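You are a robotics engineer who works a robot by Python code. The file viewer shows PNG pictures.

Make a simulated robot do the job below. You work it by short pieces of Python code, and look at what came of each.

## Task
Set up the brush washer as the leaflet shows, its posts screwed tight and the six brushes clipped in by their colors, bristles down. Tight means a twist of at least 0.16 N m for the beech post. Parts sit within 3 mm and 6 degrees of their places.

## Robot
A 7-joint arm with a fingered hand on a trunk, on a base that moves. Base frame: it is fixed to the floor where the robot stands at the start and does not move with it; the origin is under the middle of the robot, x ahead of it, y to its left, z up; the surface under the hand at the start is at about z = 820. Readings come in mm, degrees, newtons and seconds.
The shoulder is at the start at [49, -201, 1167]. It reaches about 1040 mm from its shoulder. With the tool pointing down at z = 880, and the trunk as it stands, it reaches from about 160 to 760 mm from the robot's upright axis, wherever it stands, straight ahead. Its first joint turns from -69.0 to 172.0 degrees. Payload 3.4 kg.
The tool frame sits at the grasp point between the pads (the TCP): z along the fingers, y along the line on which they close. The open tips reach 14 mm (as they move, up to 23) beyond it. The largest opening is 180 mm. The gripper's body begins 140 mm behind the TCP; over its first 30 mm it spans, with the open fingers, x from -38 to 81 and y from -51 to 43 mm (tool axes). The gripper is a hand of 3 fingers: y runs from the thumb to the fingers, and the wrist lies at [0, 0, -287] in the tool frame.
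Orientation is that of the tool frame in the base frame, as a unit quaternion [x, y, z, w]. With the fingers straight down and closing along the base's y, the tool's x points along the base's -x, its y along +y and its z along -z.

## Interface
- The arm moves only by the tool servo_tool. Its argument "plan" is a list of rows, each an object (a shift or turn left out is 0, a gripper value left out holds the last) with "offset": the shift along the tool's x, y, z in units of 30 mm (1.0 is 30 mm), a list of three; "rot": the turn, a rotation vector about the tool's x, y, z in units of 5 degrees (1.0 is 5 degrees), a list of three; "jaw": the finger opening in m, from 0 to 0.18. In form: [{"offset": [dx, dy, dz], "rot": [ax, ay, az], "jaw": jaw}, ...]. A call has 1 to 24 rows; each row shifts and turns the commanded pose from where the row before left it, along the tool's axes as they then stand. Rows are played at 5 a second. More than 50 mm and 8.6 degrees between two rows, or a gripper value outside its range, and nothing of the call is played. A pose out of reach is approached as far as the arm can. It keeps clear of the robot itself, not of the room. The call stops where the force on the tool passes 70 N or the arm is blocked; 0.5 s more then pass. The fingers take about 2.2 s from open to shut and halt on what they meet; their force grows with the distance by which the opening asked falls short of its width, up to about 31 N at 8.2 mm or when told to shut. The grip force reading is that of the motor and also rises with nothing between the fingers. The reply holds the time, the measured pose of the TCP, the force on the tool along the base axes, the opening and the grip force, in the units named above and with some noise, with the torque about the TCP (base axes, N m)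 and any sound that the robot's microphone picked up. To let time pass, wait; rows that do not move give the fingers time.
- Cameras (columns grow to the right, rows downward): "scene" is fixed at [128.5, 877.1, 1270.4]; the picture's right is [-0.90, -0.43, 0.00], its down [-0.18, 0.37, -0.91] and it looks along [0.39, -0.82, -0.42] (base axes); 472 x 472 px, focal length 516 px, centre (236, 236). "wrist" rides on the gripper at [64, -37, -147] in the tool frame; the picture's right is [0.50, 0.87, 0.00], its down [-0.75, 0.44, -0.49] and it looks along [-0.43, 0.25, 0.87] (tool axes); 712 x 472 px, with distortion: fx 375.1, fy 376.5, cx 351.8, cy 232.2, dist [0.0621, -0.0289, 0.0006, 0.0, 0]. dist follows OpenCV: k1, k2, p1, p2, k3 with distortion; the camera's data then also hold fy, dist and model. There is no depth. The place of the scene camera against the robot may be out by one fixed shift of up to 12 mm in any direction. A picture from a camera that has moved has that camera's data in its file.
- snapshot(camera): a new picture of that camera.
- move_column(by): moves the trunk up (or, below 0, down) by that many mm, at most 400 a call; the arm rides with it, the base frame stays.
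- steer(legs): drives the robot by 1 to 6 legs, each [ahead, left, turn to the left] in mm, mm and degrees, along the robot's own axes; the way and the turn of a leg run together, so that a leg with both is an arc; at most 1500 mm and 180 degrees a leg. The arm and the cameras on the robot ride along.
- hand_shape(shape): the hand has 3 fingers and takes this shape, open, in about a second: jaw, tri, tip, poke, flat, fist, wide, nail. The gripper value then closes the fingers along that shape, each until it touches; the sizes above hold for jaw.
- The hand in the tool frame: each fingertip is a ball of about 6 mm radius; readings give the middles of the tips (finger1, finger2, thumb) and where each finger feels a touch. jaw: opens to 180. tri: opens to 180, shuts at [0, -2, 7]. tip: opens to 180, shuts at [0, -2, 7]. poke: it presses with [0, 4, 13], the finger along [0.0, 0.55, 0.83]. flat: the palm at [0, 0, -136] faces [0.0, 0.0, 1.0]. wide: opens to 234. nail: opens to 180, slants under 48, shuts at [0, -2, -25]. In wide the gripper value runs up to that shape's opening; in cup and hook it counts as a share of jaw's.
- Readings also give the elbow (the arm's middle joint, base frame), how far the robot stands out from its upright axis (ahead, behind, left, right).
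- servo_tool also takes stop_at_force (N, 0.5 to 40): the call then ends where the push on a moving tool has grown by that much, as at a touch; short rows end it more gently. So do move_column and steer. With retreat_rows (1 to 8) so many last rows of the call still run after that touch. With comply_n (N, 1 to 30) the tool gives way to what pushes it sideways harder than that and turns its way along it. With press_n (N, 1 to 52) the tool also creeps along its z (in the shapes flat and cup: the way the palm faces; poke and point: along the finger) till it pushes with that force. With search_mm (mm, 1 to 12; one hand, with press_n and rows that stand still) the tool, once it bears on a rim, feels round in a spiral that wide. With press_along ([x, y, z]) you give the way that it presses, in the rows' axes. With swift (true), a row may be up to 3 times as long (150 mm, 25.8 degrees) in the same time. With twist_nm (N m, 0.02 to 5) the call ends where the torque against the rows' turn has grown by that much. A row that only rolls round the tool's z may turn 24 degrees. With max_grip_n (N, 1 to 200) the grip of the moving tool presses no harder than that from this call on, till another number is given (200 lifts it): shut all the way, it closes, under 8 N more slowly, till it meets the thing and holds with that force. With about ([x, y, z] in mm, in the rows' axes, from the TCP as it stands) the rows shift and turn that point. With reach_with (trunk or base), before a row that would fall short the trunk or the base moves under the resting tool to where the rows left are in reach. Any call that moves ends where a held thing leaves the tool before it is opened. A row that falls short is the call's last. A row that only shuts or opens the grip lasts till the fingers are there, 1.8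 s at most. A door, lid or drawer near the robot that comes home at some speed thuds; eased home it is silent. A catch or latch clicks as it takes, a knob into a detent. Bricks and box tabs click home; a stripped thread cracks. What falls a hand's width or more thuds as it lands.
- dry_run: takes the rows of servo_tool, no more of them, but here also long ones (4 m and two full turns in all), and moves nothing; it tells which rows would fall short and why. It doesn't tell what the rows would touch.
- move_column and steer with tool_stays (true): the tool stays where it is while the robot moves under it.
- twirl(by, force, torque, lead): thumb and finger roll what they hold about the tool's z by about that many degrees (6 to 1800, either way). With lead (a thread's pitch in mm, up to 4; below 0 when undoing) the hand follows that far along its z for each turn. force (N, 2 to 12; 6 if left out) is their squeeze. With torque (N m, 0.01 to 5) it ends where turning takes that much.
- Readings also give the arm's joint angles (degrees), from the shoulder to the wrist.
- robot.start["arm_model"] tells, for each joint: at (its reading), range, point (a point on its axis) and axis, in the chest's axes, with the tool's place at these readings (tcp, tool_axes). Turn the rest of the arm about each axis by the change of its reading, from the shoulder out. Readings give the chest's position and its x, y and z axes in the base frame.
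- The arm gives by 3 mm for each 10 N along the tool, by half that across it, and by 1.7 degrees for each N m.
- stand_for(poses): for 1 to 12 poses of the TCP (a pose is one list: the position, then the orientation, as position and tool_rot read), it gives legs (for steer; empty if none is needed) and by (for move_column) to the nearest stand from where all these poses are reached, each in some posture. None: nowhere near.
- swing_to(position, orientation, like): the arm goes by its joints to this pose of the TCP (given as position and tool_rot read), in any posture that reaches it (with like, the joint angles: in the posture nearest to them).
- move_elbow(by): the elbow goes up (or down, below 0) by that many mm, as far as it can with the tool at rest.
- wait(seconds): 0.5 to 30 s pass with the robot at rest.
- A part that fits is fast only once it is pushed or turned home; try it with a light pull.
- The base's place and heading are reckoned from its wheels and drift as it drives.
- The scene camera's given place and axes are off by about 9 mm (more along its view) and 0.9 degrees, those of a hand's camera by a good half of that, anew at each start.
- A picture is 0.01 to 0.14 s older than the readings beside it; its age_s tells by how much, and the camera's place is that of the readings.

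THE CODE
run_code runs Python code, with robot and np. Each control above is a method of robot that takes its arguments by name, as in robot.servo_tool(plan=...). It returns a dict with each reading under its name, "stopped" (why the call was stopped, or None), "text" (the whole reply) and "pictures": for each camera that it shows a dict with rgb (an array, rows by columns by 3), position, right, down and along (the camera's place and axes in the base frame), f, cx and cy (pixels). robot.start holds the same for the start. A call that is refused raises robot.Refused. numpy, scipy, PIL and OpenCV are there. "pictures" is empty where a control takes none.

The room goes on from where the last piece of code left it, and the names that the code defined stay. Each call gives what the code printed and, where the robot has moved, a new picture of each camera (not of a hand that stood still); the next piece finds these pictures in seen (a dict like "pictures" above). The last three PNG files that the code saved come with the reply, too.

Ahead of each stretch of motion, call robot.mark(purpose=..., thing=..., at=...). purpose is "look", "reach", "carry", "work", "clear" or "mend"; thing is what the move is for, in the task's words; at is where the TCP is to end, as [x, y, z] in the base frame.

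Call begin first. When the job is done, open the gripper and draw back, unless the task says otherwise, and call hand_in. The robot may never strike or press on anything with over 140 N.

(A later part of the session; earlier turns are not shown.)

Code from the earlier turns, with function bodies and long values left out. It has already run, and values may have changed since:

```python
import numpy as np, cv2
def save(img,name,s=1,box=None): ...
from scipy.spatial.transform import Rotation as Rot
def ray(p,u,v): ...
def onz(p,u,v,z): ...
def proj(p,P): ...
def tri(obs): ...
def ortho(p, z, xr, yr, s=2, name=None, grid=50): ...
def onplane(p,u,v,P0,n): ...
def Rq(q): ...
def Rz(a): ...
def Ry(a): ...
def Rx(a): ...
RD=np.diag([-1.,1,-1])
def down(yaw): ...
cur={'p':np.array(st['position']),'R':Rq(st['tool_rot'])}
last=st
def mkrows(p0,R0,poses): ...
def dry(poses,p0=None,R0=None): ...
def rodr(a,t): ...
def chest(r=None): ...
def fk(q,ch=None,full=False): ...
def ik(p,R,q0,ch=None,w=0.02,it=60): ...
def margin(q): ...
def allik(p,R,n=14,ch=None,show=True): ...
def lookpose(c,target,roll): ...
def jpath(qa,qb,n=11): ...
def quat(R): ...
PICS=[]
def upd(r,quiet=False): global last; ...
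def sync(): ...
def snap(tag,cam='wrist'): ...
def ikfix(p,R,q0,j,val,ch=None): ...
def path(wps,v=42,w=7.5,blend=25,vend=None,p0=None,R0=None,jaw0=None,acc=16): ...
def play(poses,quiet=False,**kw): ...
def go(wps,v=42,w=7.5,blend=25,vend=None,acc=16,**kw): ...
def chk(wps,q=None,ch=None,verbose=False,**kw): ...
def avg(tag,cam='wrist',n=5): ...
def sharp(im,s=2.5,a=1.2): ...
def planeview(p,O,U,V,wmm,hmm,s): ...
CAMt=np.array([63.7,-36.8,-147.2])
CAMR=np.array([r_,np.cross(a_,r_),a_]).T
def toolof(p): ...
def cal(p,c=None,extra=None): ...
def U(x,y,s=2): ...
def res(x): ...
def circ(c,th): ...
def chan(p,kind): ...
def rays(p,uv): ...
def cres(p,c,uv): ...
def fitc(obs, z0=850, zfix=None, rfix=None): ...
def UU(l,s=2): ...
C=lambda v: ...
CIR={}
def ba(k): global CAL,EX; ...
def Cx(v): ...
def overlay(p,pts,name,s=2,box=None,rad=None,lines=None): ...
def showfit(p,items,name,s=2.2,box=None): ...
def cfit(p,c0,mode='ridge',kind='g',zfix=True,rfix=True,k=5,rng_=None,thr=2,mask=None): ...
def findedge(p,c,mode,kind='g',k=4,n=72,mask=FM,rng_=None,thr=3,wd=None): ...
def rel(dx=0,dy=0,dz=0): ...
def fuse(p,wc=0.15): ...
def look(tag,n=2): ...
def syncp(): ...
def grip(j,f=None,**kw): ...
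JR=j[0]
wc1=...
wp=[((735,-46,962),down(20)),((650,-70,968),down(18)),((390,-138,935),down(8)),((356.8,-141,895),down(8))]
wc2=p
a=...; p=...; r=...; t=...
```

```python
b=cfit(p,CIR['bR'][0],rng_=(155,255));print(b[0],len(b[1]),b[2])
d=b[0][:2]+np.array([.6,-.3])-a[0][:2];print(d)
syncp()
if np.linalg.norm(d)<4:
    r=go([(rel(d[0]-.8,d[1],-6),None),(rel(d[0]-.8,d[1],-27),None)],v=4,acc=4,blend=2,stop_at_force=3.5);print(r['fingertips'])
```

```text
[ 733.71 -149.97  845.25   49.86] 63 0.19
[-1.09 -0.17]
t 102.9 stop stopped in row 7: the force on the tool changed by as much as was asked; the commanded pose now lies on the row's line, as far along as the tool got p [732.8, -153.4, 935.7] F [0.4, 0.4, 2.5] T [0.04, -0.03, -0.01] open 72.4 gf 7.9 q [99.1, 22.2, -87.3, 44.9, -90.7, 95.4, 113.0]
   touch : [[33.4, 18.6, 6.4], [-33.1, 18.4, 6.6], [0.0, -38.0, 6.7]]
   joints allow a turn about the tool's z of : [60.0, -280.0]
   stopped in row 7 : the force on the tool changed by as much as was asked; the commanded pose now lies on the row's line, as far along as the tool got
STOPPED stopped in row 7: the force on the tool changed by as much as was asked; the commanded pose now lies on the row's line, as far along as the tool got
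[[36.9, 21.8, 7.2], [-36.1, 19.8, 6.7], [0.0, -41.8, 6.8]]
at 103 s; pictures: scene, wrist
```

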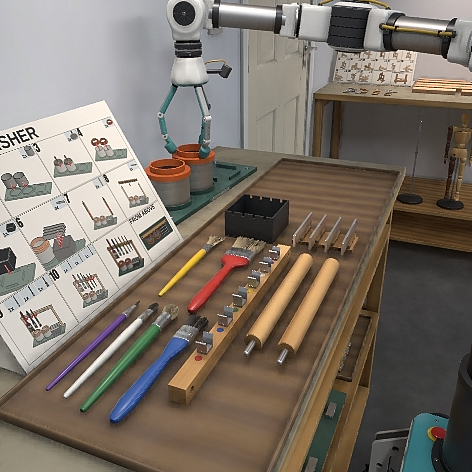

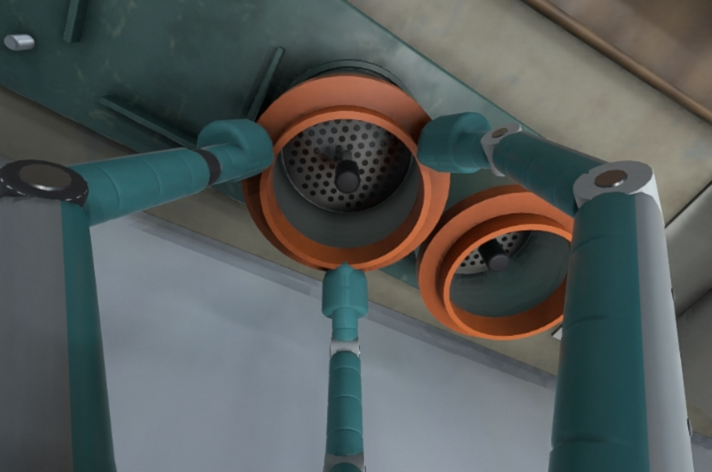

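```python
def nudge(target,R=None,tol=0.7,n=3,gain=1.0,**kw):
    for i in range(n):
        e=np.array(target,float)-np.array(last['position'])
        if np.linalg.norm(e[:2])<tol and abs(e[2])<1.5: break
        r=play([(cur['p']+gain*e,cur['R'] if R is None else R)],quiet=True,**kw);print('  nudge',e,'->',r['position'],r['force'])
nudge((734.6,-150.8,938.5),n=2)
r=go([(rel(0,0,-14),None)],v=3,acc=3,stop_at_force=4);print(r['fingertips'])
```

```text
nudge [1.8 2.6 2.8] -> [732.8, -150.7, 937.9] [0.0, 0.0, -0.2]
  nudge [ 1.8 -0.1  0.6] -> [735.0, -150.6, 938.6] [0.8, -1.1, 0.0]
t 106.0 stop stopped in row 6: the force on the tool changed by as much as was asked; the commanded pose now lies on the row's line, as far along as the tool got p [735.6, -151.4, 928.4] F [-2.4, 0.3, 1.5] T [0.03, 0.0, -0.04] open 72.3 gf 8.5 q [98.6, 21.4, -87.5, 43.7, -91.0, 94.9, 112.6]
   touch : [[34.4, 18.4, 7.4], [-32.8, 19.5, 7.3], [0.3, -38.3, 7.9]]
   joints allow a turn about the tool's z of : [60.0, -280.0]
   heard : snap
   stopped in row 6 : the force on the tool changed by as much as was asked; the commanded pose now lies on the row's line, as far along as the tool got
STOPPED stopped in row 6: the force on the tool changed by as much as was asked; the commanded pose now lies on the row's line, as far along as the tool got
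[[36.9, 21.8, 7.2], [-37.9, 21.2, 7.0], [0.0, -41.8, 6.8]]
at 106 s; pictures: scene, wrist
```

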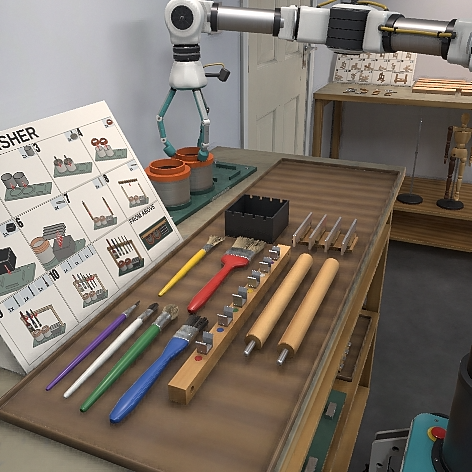

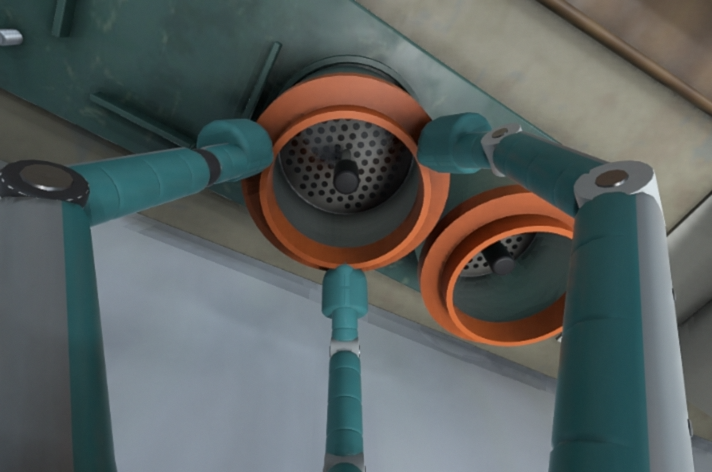

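```python
P0,P1,P4,P5=Cx('w0'),Cx('w1'),Cx('w4'),Cx('w5')
print('box corners')
print(tri([(P1,*U(669,519)),(wc1,*U(917,737,2.2)),(P0,*U(945,580,2.2)),(P4,*U(858,203)),(wc2,*U(561,903))]))
print(tri([(P1,*U(858,415)),(wc1,*U(1150,445,2.2)),(P0,*U(1046,443,2.2))]))
print(tri([(P1,*U(948,567)),(P0,*U(1187,513,2.2)),(P4,*U(1299,50)),(wc2,*U(937,859))]))
print(tri([(P1,*U(778,648)),(wc1,*U(1196,847,2.2)),(P0,*U(1082,640,2.2)),(P4,*U(1080,322))]))
print('rib ends')
print(tri([(P1,*U(932,320)),(wc1,*U(1211,217,2.2)),(wc2,*U(772,602)),(P0,*U(1068,349,2.2))]))
print(tri([(P1,*U(1029,511)),(wc2,*U(1027,746)),(P0,*U(1241,439,2.2))]))
print(tri([(P1,*U(997,282)),(wc1,*U(1315,80,2.2)),(wc2,*U(831,540)),(P0,*U(1103,297,2.2))]))
print(tri([(P1,*U(1090,483)),(wc2,*U(1091,698)),(P0,*U(1281,393,2.2))]))
print(tri([(P1,*U(1068,241)),(wc2,*U(896,471)),(P0,*U(1143,243,2.2))]))
a=ortho(P5,845,(660,815),(-375,-190),5,'a.png',grid=10)
save(sharp(cv2.resize(wc2['rgb'][160:400,360:620],None,fx=5,fy=5,interpolation=cv2.INTER_CUBIC),4,.8)**1,'b.png')
```

```text
box corners
(array([551.66, -50.44, 881.83]), [0.62, 0.94, 1.11, 0.44, 0.11])
(array([453.76, -50.91, 874.34]), [0.8, 0.3, 0.54])
(array([448.26,  42.15, 881.18]), [1.5, 1.87, 0.85, 0.7])
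(array([545.66,  46.95, 881.8 ]), [1.14, 1.29, 0.57, 0.4])
rib ends
(array([408.03, -67.72, 859.66]), [0.29, 0.48, 0.84, 0.75])
(array([402.46,  51.09, 857.58]), [0.32, 0.65, 0.5])
(array([378.3 , -69.31, 859.52]), [0.19, 0.11, 1.0, 1.24])
(array([372.16,  48.98, 858.43]), [0.4, 0.4, 0.65])
(array([348.38, -71.  , 860.19]), [0.16, 0.65, 0.79])
at 106 s; pictures: a.png, b.png
```

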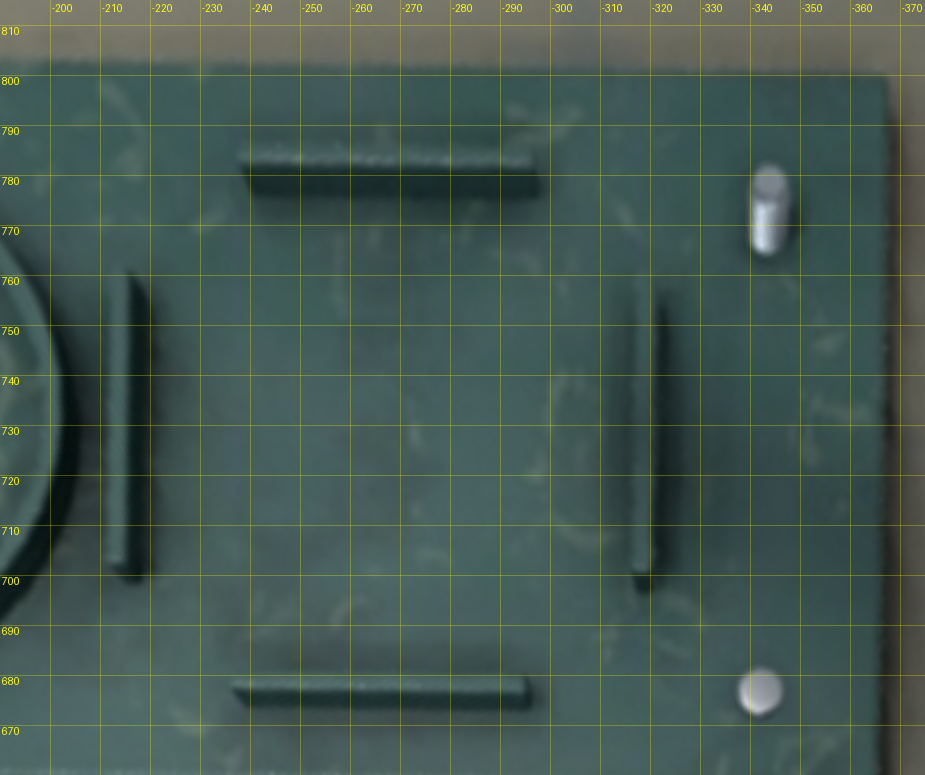

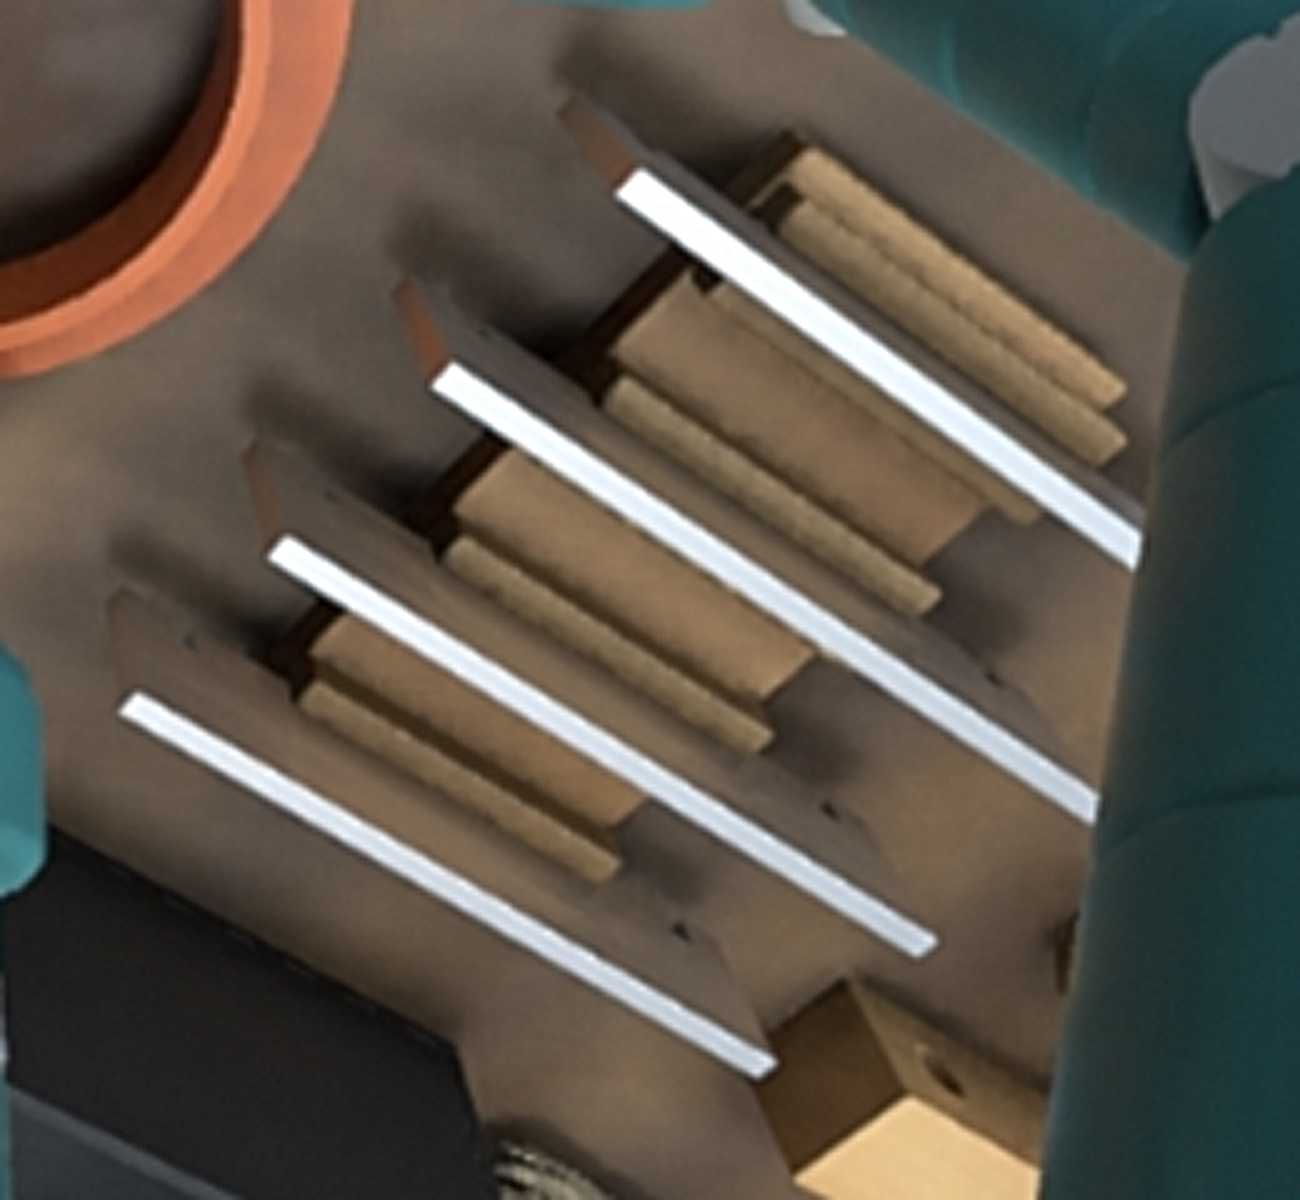

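```python
robot.mark(purpose='clear',thing='second rim',at=[735,-151,962])
grip(98)
robot.mark(purpose='reach',thing='black box',at=[500,0,877])
wp=[((734,-151,965),down(0)),((660,-110,968),down(1)),((515,-10,945),down(3)),((499.7,-0.2,922),down(3))];chk(wp)
ps=path(wp,blend=15);k=next(i for i,x in enumerate(ps) if x[0][2]>950)
r=play([(x[0],x[1],None if i<k else 134) for i,x in enumerate(ps)]);print(r['fingertips'])
p=look('box');wbx=p
def sq(c,h,yaw,z): return [np.array([c[0],c[1],z])+Rz(yaw)@np.array([a*h,b*h,0]) for a,b in((1,1),(1,-1),(-1,-1),(-1,1),(1,1))]
overlay(p,[],'a.png',2.2,lines=[sq((499.9,-4.2),48.75,3.1,881.7)])
ortho(p,881.7,(430,570),(-75,70),7,'b.png',grid=10)
```

```text
t 107.5 stop None p [735.5, -151.0, 928.8] F [-0.3, -0.2, 0.3] T [0.01, 0.02, 0.01] open 96.3 gf 0.0 q [98.5, 21.5, -87.5, 43.8, -91.0, 94.8, 112.6]
   mean force : [-0.76, -0.09, 0.78]
   joints allow a turn about the tool's z of : [60.0, -280.0]
  err [-0.1  0.4  0.4] [0. 0. 0.] rows 1
  tips [[46.7, 28.8, 7.7], [-48.4, 26.7, 6.7], [0.2, -54.6, 6.8]]
chk worst 0.0 margin 16.6 end q [ 109.     26.27 -102.04   96.63  -78.56   82.77  155.36]
t 109.9 stop None p [498.7, 1.3, 922.8] F [0.5, 0.1, 0.3] T [0.01, 0.0, -0.03] open 132.8 gf 0.1 q [96.8, 26.0, -85.5, 96.4, -88.7, 94.9, 157.4]
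   joints allow a turn about the tool's z of : [10.0, -320.0]
  err [-1.   1.5  0.8] [ 0.01 -0.34 -0.02] rows 10
[[62.2, 36.2, 7.0], [-63.3, 37.4, 6.5], [0.5, -73.2, 7.0]]
at 110 s; pictures: scene, wrist, a.png, b.png
```

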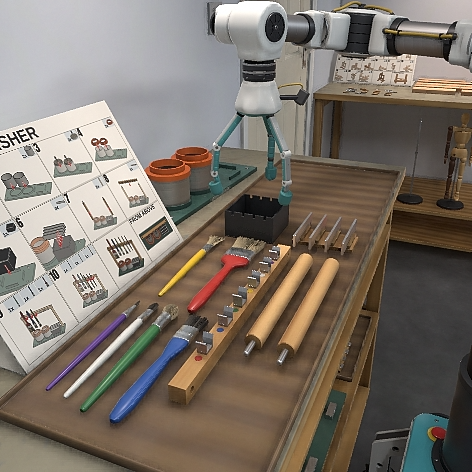

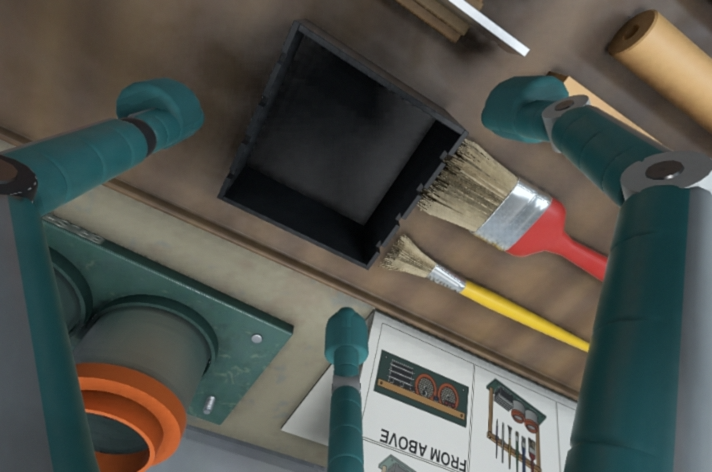

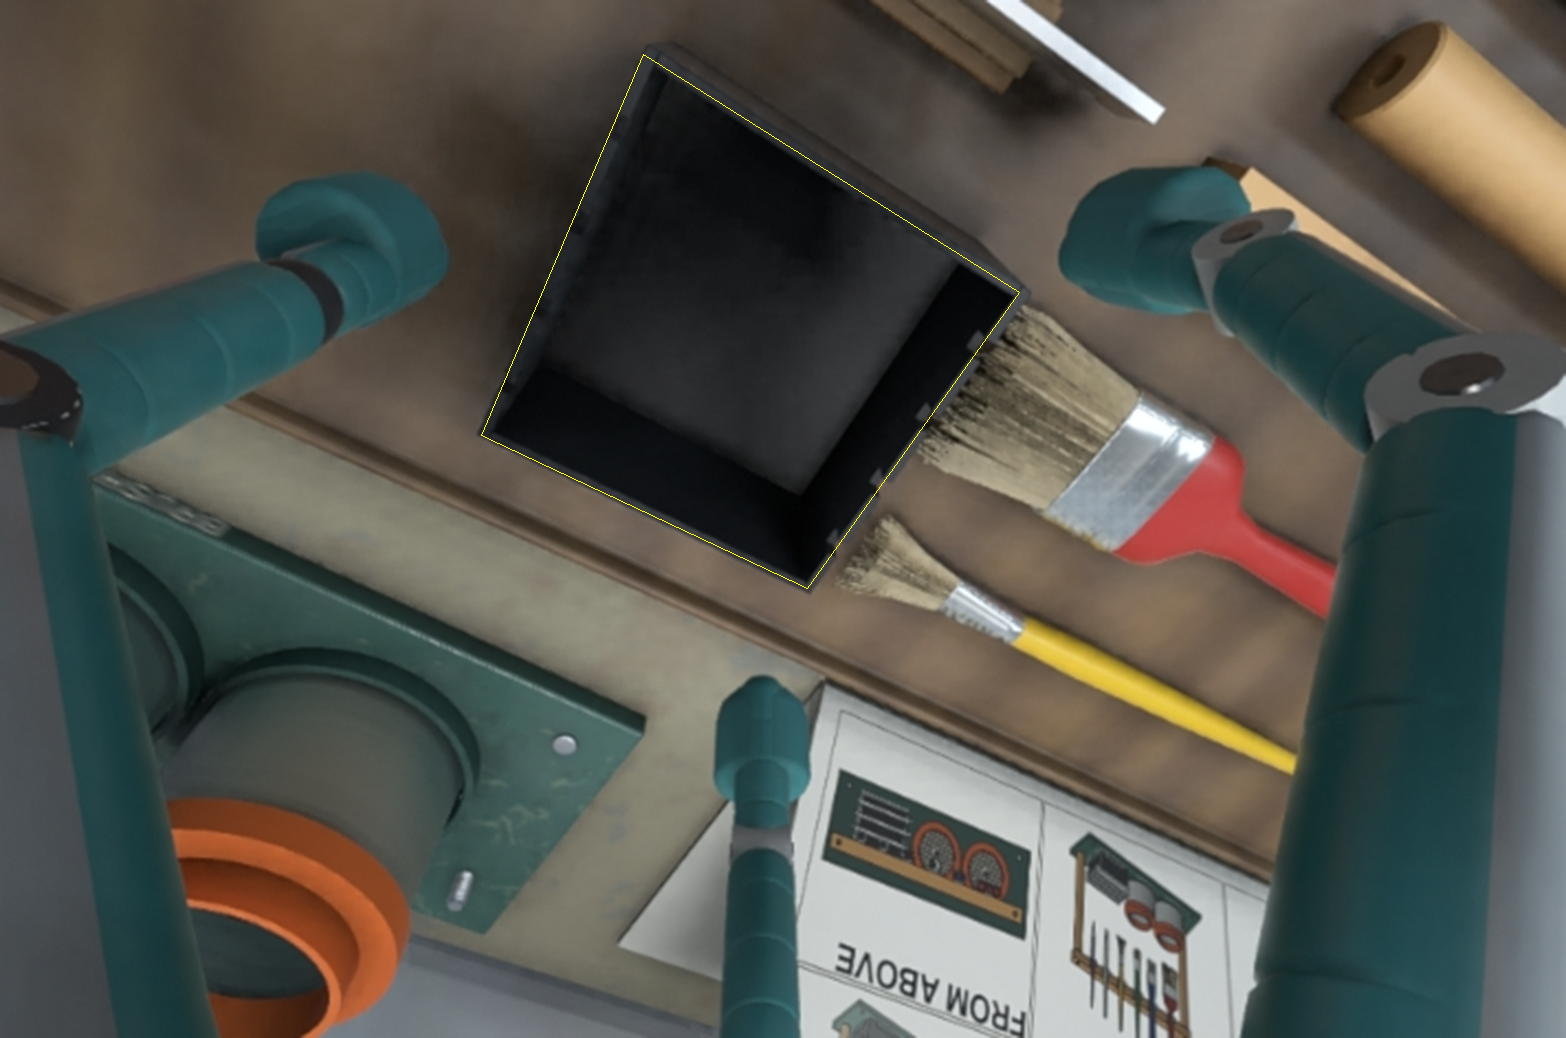

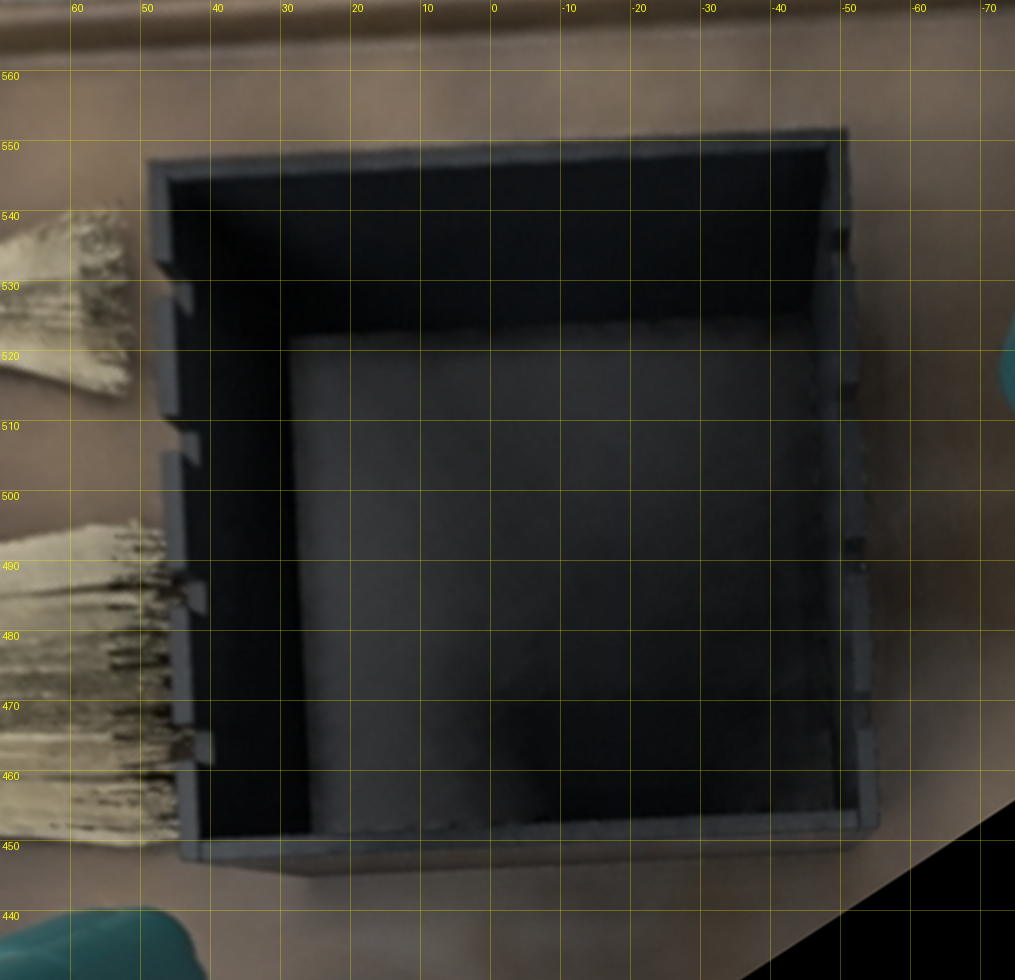

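```python
syncp();go([((499.2,0.5,876),down(2.7))],v=16)
r=grip(0,9)
p=look('box held');ortho(p,881.7,(430,570),(-75,70),6,'b.png',grid=10)
```

```text
t 111.1 stop None p [499.7, -0.4, 874.5] F [0.3, 0.4, -0.4] T [0.02, 0.02, 0.02] open 132.8 gf 0.1 q [93.0, 26.3, -87.7, 96.7, -92.4, 91.4, 157.3]
   joints allow a turn about the tool's z of : [10.0, -320.0]
  err [ 0.5 -0.9 -1.5] [ 0.01 -0.23  0.28] rows 4
t 112.9 stop None p [499.8, -0.5, 874.7] F [-0.4, -0.6, -0.3] T [0.0, 0.01, 0.02] open 104.5 gf 8.1 q [93.0, 26.4, -87.7, 96.7, -92.4, 91.4, 157.3]
   mean force : [0.0, -0.02, 0.04]
   touch : [[51.2, 29.6, 7.1], [-48.9, 30.1, 7.5], [0.0, -52.0, 6.9]]
   joints allow a turn about the tool's z of : [10.0, -320.0]
  err [ 0.6 -1.  -1.3] [ 0.01 -0.34  0.28] rows 1
  tips [[54.3, 29.8, 7.2], [-53.0, 29.8, 7.3], [-0.2, -56.3, 6.7]]
at 113 s; pictures: scene, wrist, b.png
```

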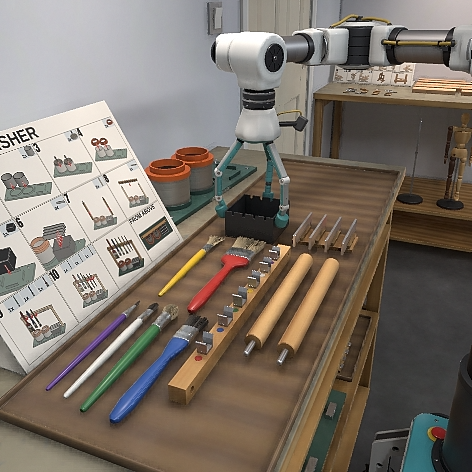

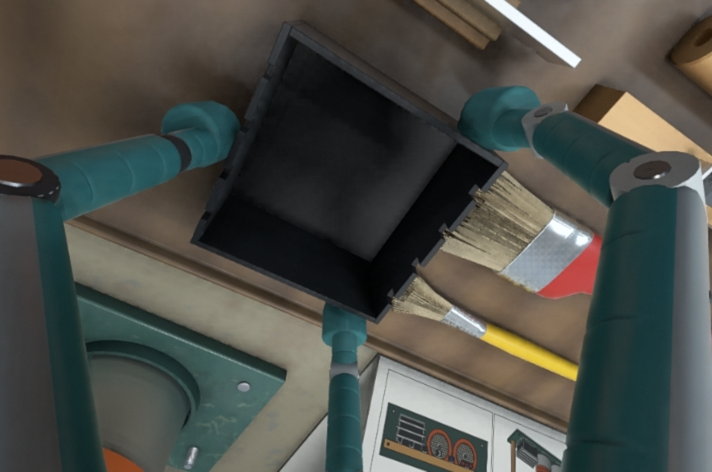

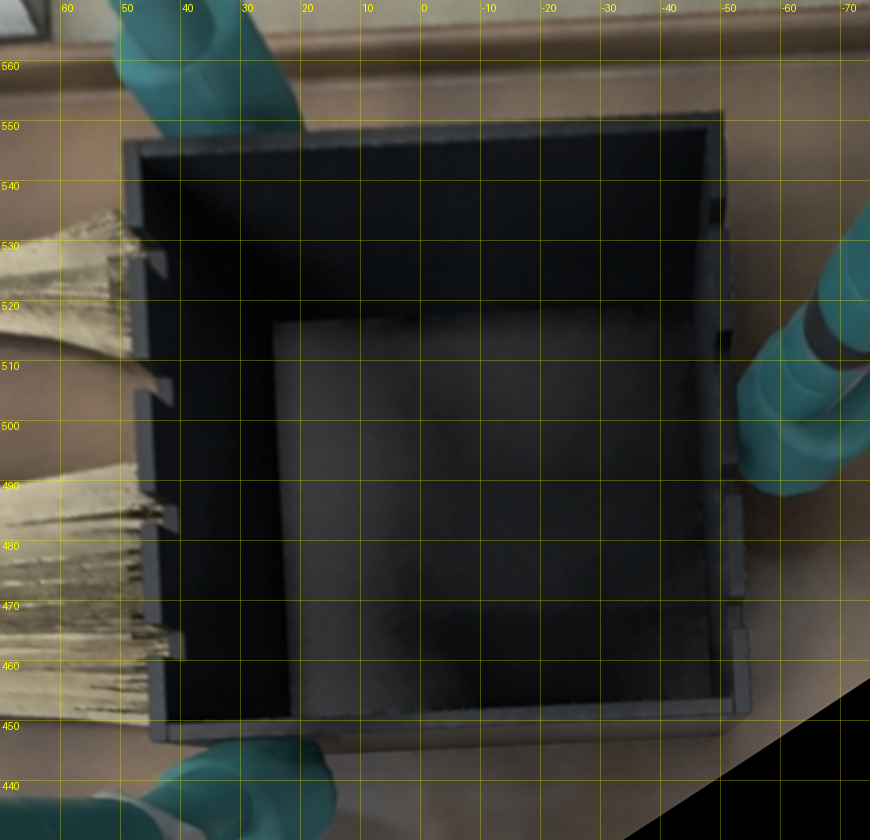

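```python
robot.mark(purpose='carry',thing='black box',at=[731.7,-264,882])
r=go([((500,-3,920),down(2.7)),((585,-240,928),down(0)),((700,-280,922),down(-.9)),((731.7,-264.5,906),down(-.9))],blend=18);print(r['fingertips'])
p=look('box over');t=p['tp'];zb=t[2]+7.0
ortho(p,zb,(660,800),(-335,-195),6,'a.png',grid=10);ortho(p,845,(640,800),(-370,-190),5.5,'b.png',grid=10)
print(Rot.from_matrix(Rq(last['tool_rot'])@RD.T).as_rotvec(degrees=True))
```

```text
t 116.1 stop None p [732.4, -264.1, 903.9] F [-0.1, 0.2, -1.2] T [-0.02, -0.02, -0.02] open 104.3 gf 9.3 q [95.9, 32.3, -86.0, 46.3, -93.0, 93.0, 104.9]
   touch : [[50.9, 32.5, 6.9], [-49.6, 32.1, 6.6], [-0.7, -50.5, 6.4]]
   joints allow a turn about the tool's z of : [60.0, -270.0]
  err [ 0.7  0.4 -2.1] [-0.   -0.34 -0.02] rows 13
[[55.3, 33.3, 7.0], [-52.1, 31.8, 7.4], [0.2, -54.6, 7.6]]
[ 0.   -0.34 -0.92]
at 116 s; pictures: scene, wrist, a.png, b.png
```

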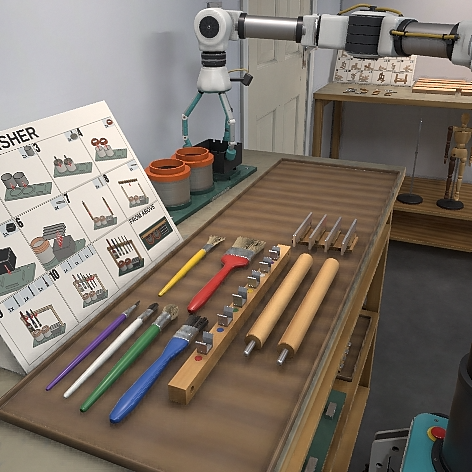

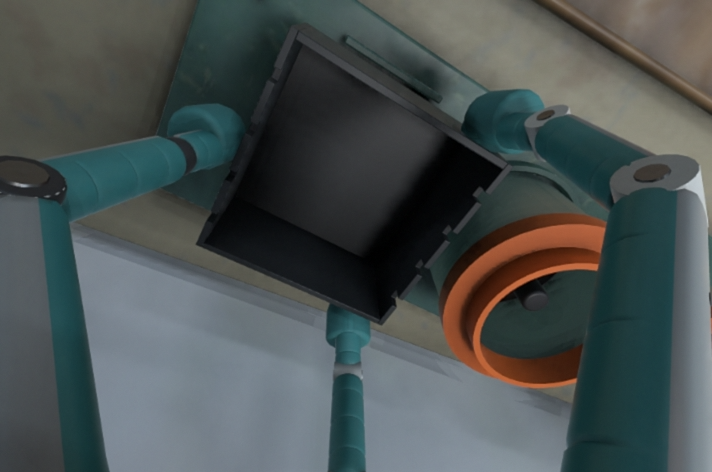

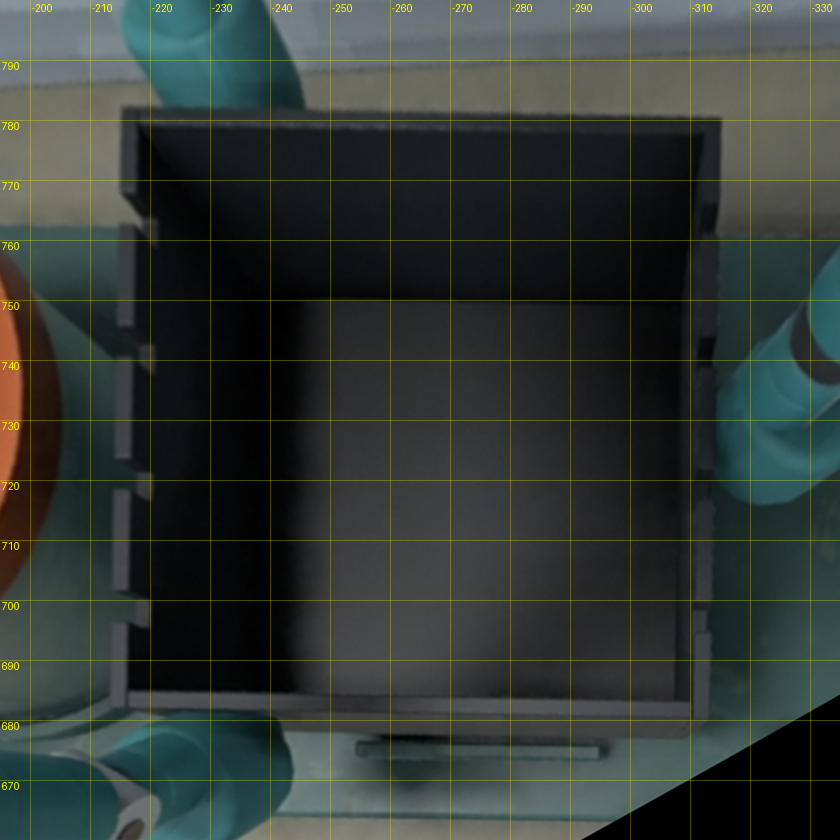

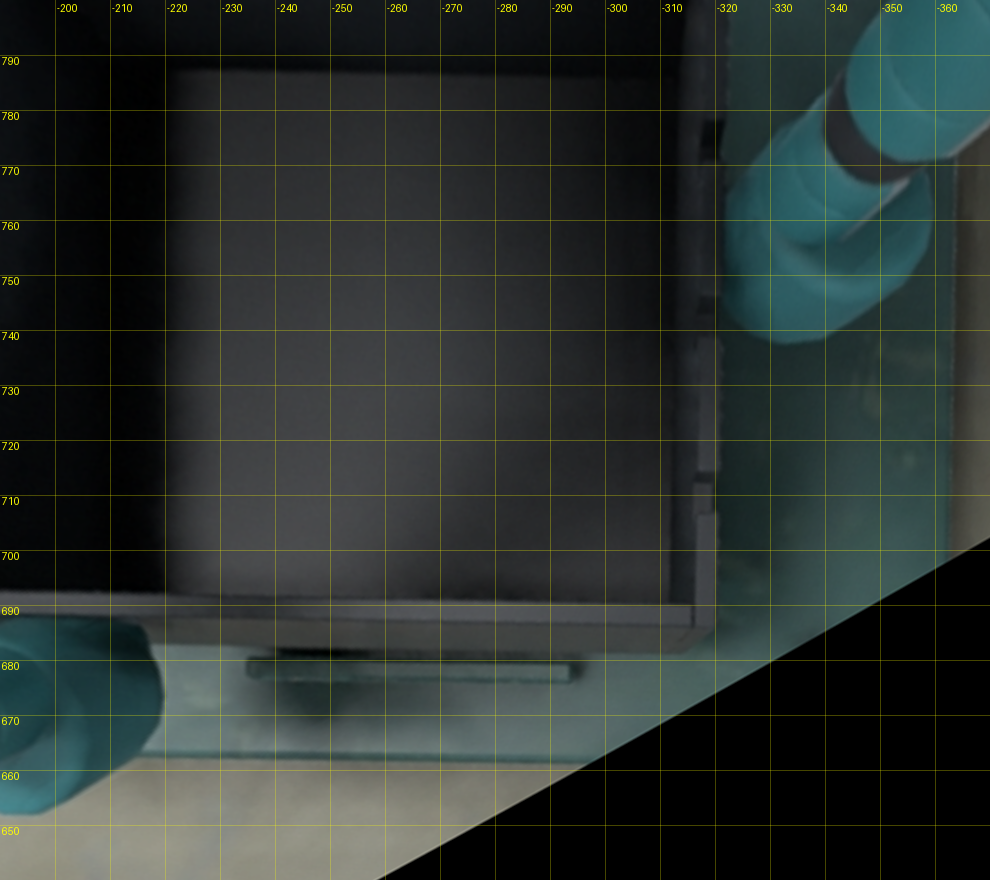

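```python
tgt=np.array([732.2,-264.7]);syncp()
r=go([((tgt[0],tgt[1],896.5),None)],v=6,acc=6)
e=tgt-np.array(r['position'][:2]);print(e);syncp()
r=play([(rel(e[0],e[1],-1),cur['R'])]+[(rel(e[0],e[1],-1-3*i),cur['R']) for i in range(1,7)],stop_at_force=4)
print(r['fingertips'])
```

```text
t 116.9 stop None p [732.3, -267.6, 897.5] F [-0.4, 0.9, -1.4] T [-0.02, 0.01, -0.01] open 104.6 gf 9.2 q [95.3, 32.5, -86.0, 46.6, -93.1, 92.4, 105.0]
   touch : [[51.2, 33.2, 6.9], [-49.9, 32.2, 7.1], [0.1, -50.4, 7.2]]
   joints allow a turn about the tool's z of : [60.0, -270.0]
  err [ 0.1 -2.9  1. ] [-0.   -0.34 -0.02] rows 2
[-0.1  2.9]
t 118.5 stop stopped in row 6: the force on the tool changed by as much as was asked; the commanded pose now lies on the row's line, as far along as the tool got p [732.3, -264.4, 892.2] F [0.4, -0.3, 0.5] T [0.1, 0.03, -0.01] open 104.6 gf 9.0 q [94.8, 32.3, -85.9, 46.5, -93.1, 91.9, 105.2]
   touch : [[51.2, 33.1, 7.4], [-48.9, 31.7, 6.7], [-0.5, -49.7, 7.6]]
   joints allow a turn about the tool's z of : [60.0, -270.0]
   stopped in row 6 : the force on the tool changed by as much as was asked; the commanded pose now lies on the row's line, as far along as the tool got
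STOPPED stopped in row 6: the force on the tool changed by as much as was asked; the commanded pose now lies on the row's line, as far along as the tool got
[[55.3, 33.3, 7.0], [-52.8, 32.4, 7.2], [0.5, -53.5, 8.1]]
at 118 s; pictures: scene, wrist
```

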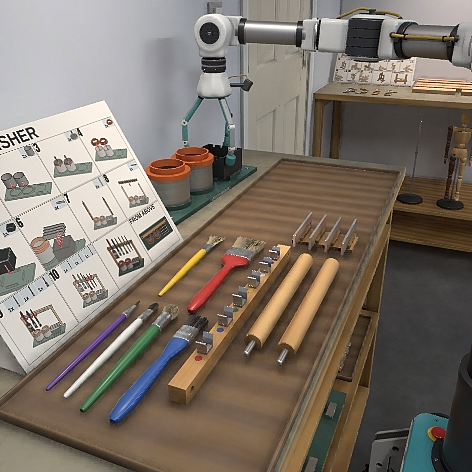

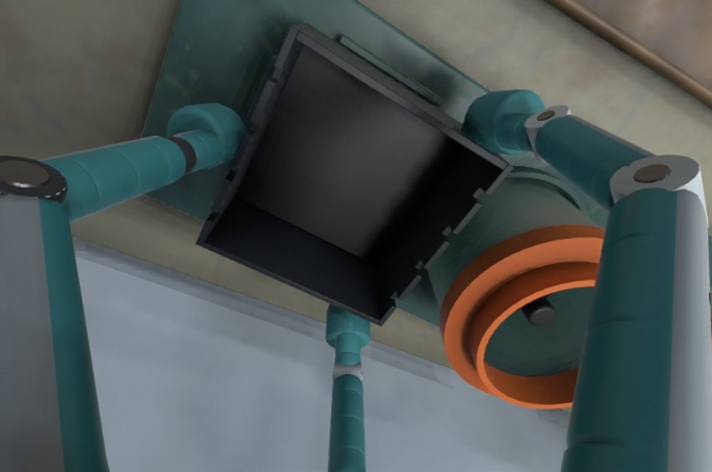

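```python
p=look('box rail');t=p['tp'];zb=t[2]+7.0
ortho(p,zb,(660,800),(-335,-195),6,'a.png',grid=10);ortho(p,845,(640,800),(-370,-190),5.5,'b.png',grid=10)
```

```text
at 118 s; pictures: a.png, b.png
```

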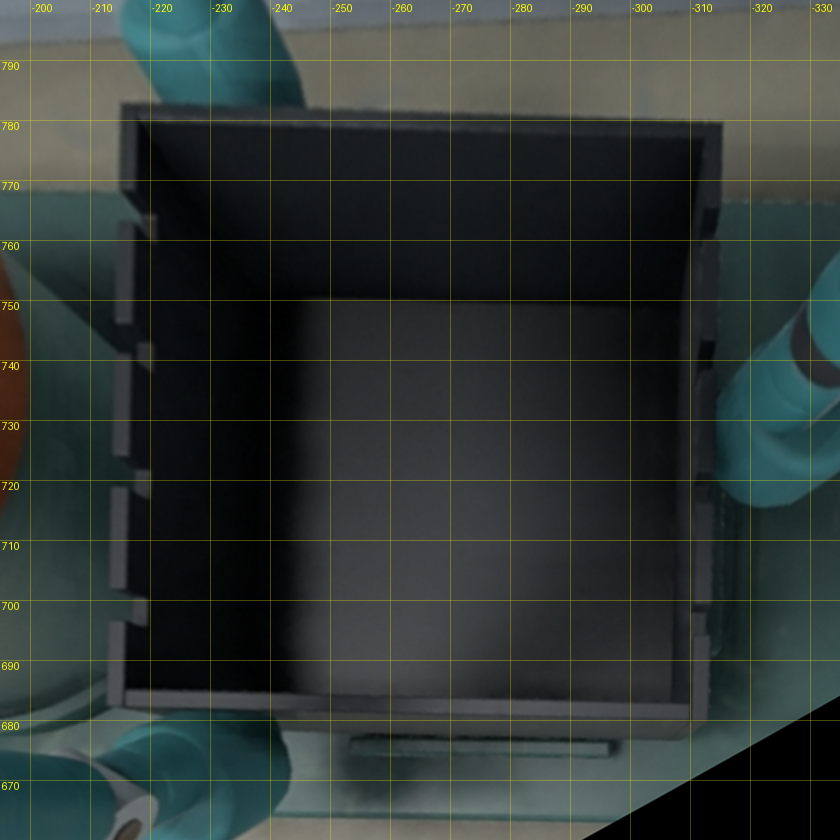

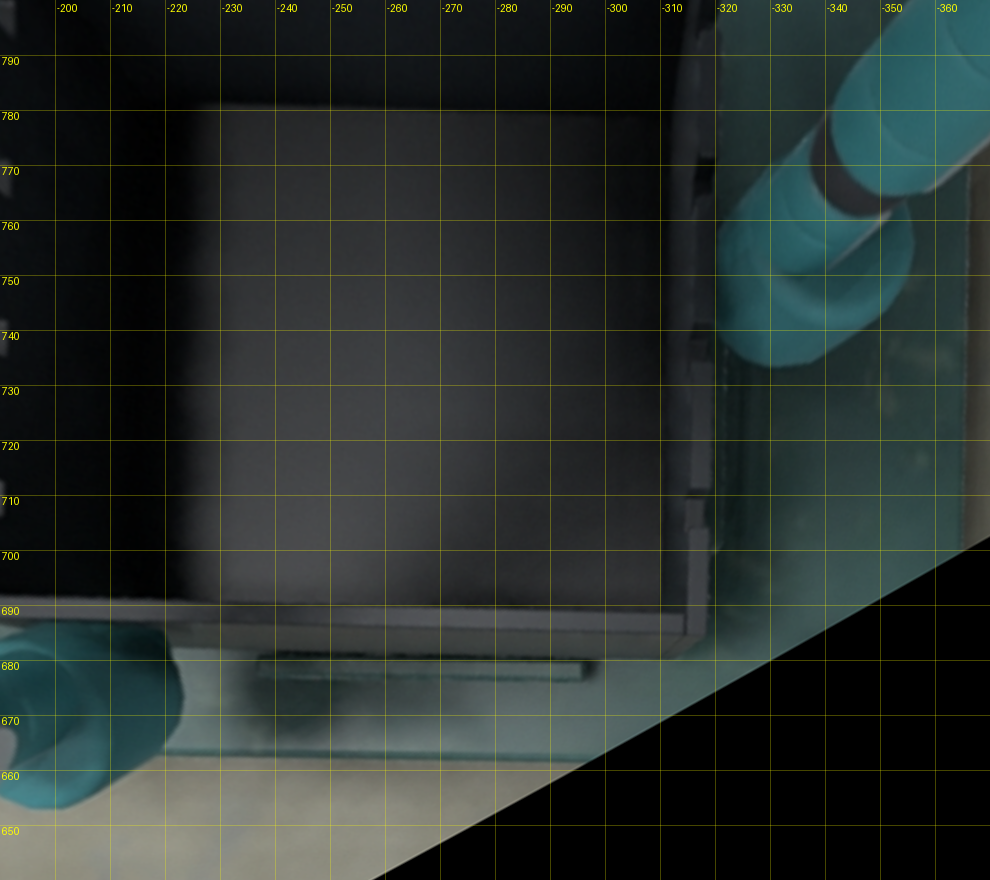

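```python
r=play([(rel(0,-2.4,1),cur['R']),(rel(0,-2.4,0),cur['R'])]+[(rel(0,-2.4,-3*i),cur['R']) for i in range(1,6)],stop_at_force=4)
print(r['fingertips'])
```

```text
t 120.0 stop stopped in row 5: the force on the tool changed by as much as was asked; the commanded pose now lies on the row's line, as far along as the tool got p [731.5, -264.7, 891.2] F [0.7, -0.5, 1.7] T [0.12, 0.02, -0.05] open 104.9 gf 8.9 q [94.7, 32.4, -85.9, 46.4, -93.1, 91.9, 104.9]
   touch : [[51.3, 32.5, 7.1], [-49.5, 31.7, 7.0], [-0.4, -50.2, 8.0]]
   joints allow a turn about the tool's z of : [60.0, -270.0]
   stopped in row 5 : the force on the tool changed by as much as was asked; the commanded pose now lies on the row's line, as far along as the tool got
STOPPED stopped in row 5: the force on the tool changed by as much as was asked; the commanded pose now lies on the row's line, as far along as the tool got
[[55.3, 33.3, 7.0], [-52.8, 32.4, 7.2], [0.5, -53.5, 8.1]]
at 120 s; pictures: scene, wrist
```

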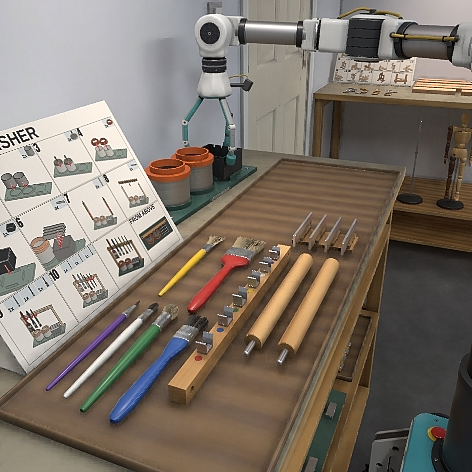

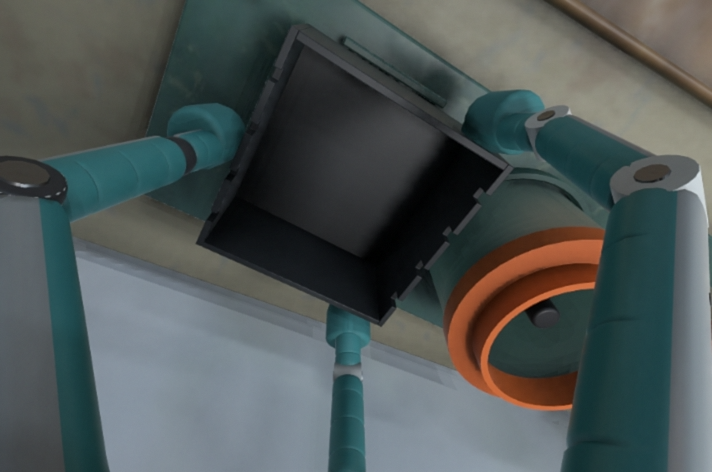

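```python
p=look('box rail2');t=p['tp'];zb=t[2]+7.0;print(p['raw'][0],t)
ortho(p,zb,(660,800),(-335,-195),6,'a.png',grid=10);ortho(p,845,(640,800),(-370,-190),5.5,'b.png',grid=10)
for q in PICS[-4:]:print(q['tag'],q['raw'][0],q['tp'])
```

```text
[ 732.3  -266.13  890.52] [ 731.5 -264.7  891.2]
box held [499.05  -1.36 873.87] [499.8  -0.5 874.7]
box over [ 732.09 -266.62  902.61] [ 732.4 -264.1  903.9]
box rail [ 731.74 -264.44  890.5 ] [ 732.3 -264.4  892.2]
box rail2 [ 732.3  -266.13  890.52] [ 731.5 -264.7  891.2]
at 120 s; pictures: a.png, b.png
```

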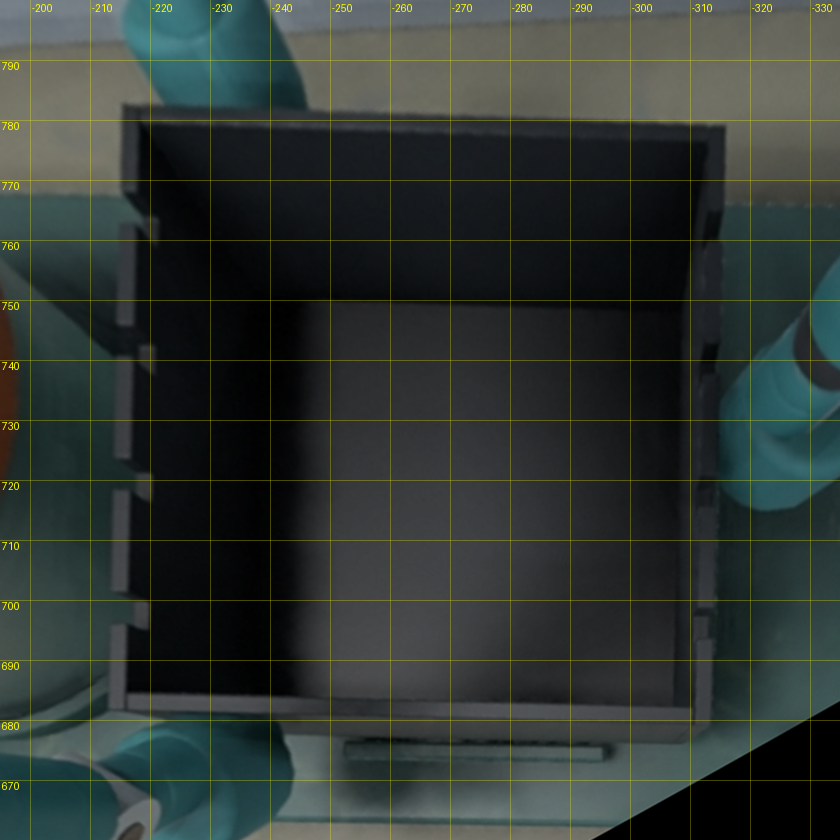

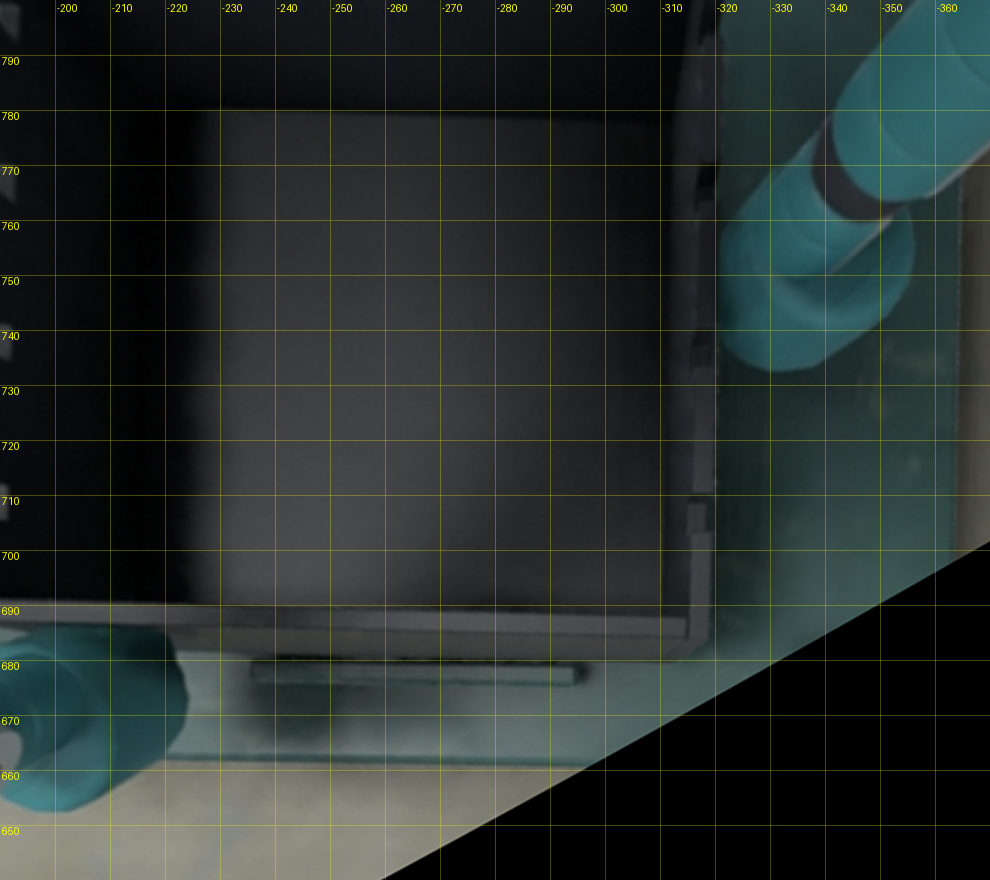

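```python
def fuse(p,wc=0.5):
    if p.get('fused') or p.get('cam')!='wrist': return p
    t,R=toolof(p);R2=Rq(p['tq']);Rm=Rot.from_matrix([R,R2]).mean().as_matrix();tm=wc*t+(1-wc)*p['tp']
    if np.linalg.norm(t-p['tp'])>4.5: print('pose differs',t-p['tp']);tm=t
    p['raw']=(t,R);p['tp0']=p['tp'];p['tp']=tm;p['Rt']=Rm;p['position']=tm+Rm@CAMt;p['right'],p['down'],p['along']=(Rm@CAMR).T;p['fused']=True;return p
r=play([(rel(0.1*i,-0.55*i,0),cur['R']) for i in (1,2,3,4)]+[(rel(.4,-2.2,0),cur['R'])]*6,press_n=3)
print(r['text'])
```

```text
t 122.5 stop None p [733.6, -268.4, 888.0] F [0.4, 1.0, -1.4] T [0.03, 0.03, 0.06] open 103.3 gf 9.4 q [94.4, 32.6, -86.0, 46.6, -93.3, 91.5, 104.8]
   mean force : [0.07, 0.79, 0.08]
   touch : [[51.0, 33.4, 7.4], [-49.2, 33.1, 7.1], [0.1, -47.9, 6.6]]
   joints allow a turn about the tool's z of : [70.0, -270.0]
  err [0. 0. 0.] [0. 0. 0.] rows 10
time_s: 122.5
position: [733.6, -268.4, 888.0]
tool_rot: [0.009, 1.0, 0.0, 0.003]
force: [0.4, 1.0, -1.4]
mean force: [0.07, 0.79, 0.08]
wrist_torque: [0.03, 0.03, 0.06]
opening: 103.3
gripper_force: 9.4
shape: jaw
fingertips: [[55.3, 33.3, 7.0], [-51.6, 32.9, 7.2], [-0.5, -54.8, 6.8]]
touch: [[51.0, 33.4, 7.4], [-49.2, 33.1, 7.1], [0.1, -47.9, 6.6]]
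joint angles: [94.4, 32.6, -86.0, 46.6, -93.3, 91.5, 104.8]
elbow: [386.2, -382.3, 1166.5]
joints allow a turn about the tool's z of: [70.0, -270.0]
trunk travel left (down, up): [-279.0, 264.0]
robot x, y, heading: [0.0, -0.7, 0.2]
stands out: [811.0, 256.0, 239.0, 454.0]
chest position: [33.3, -4.2, 1171.8]
chest axes: [[0.9953, 0.0004, -0.0966], [0.0, 1.0, 0.0041], [0.0966, -0.0041, 0.9953]]
at 122 s; pictures: scene, wrist
```

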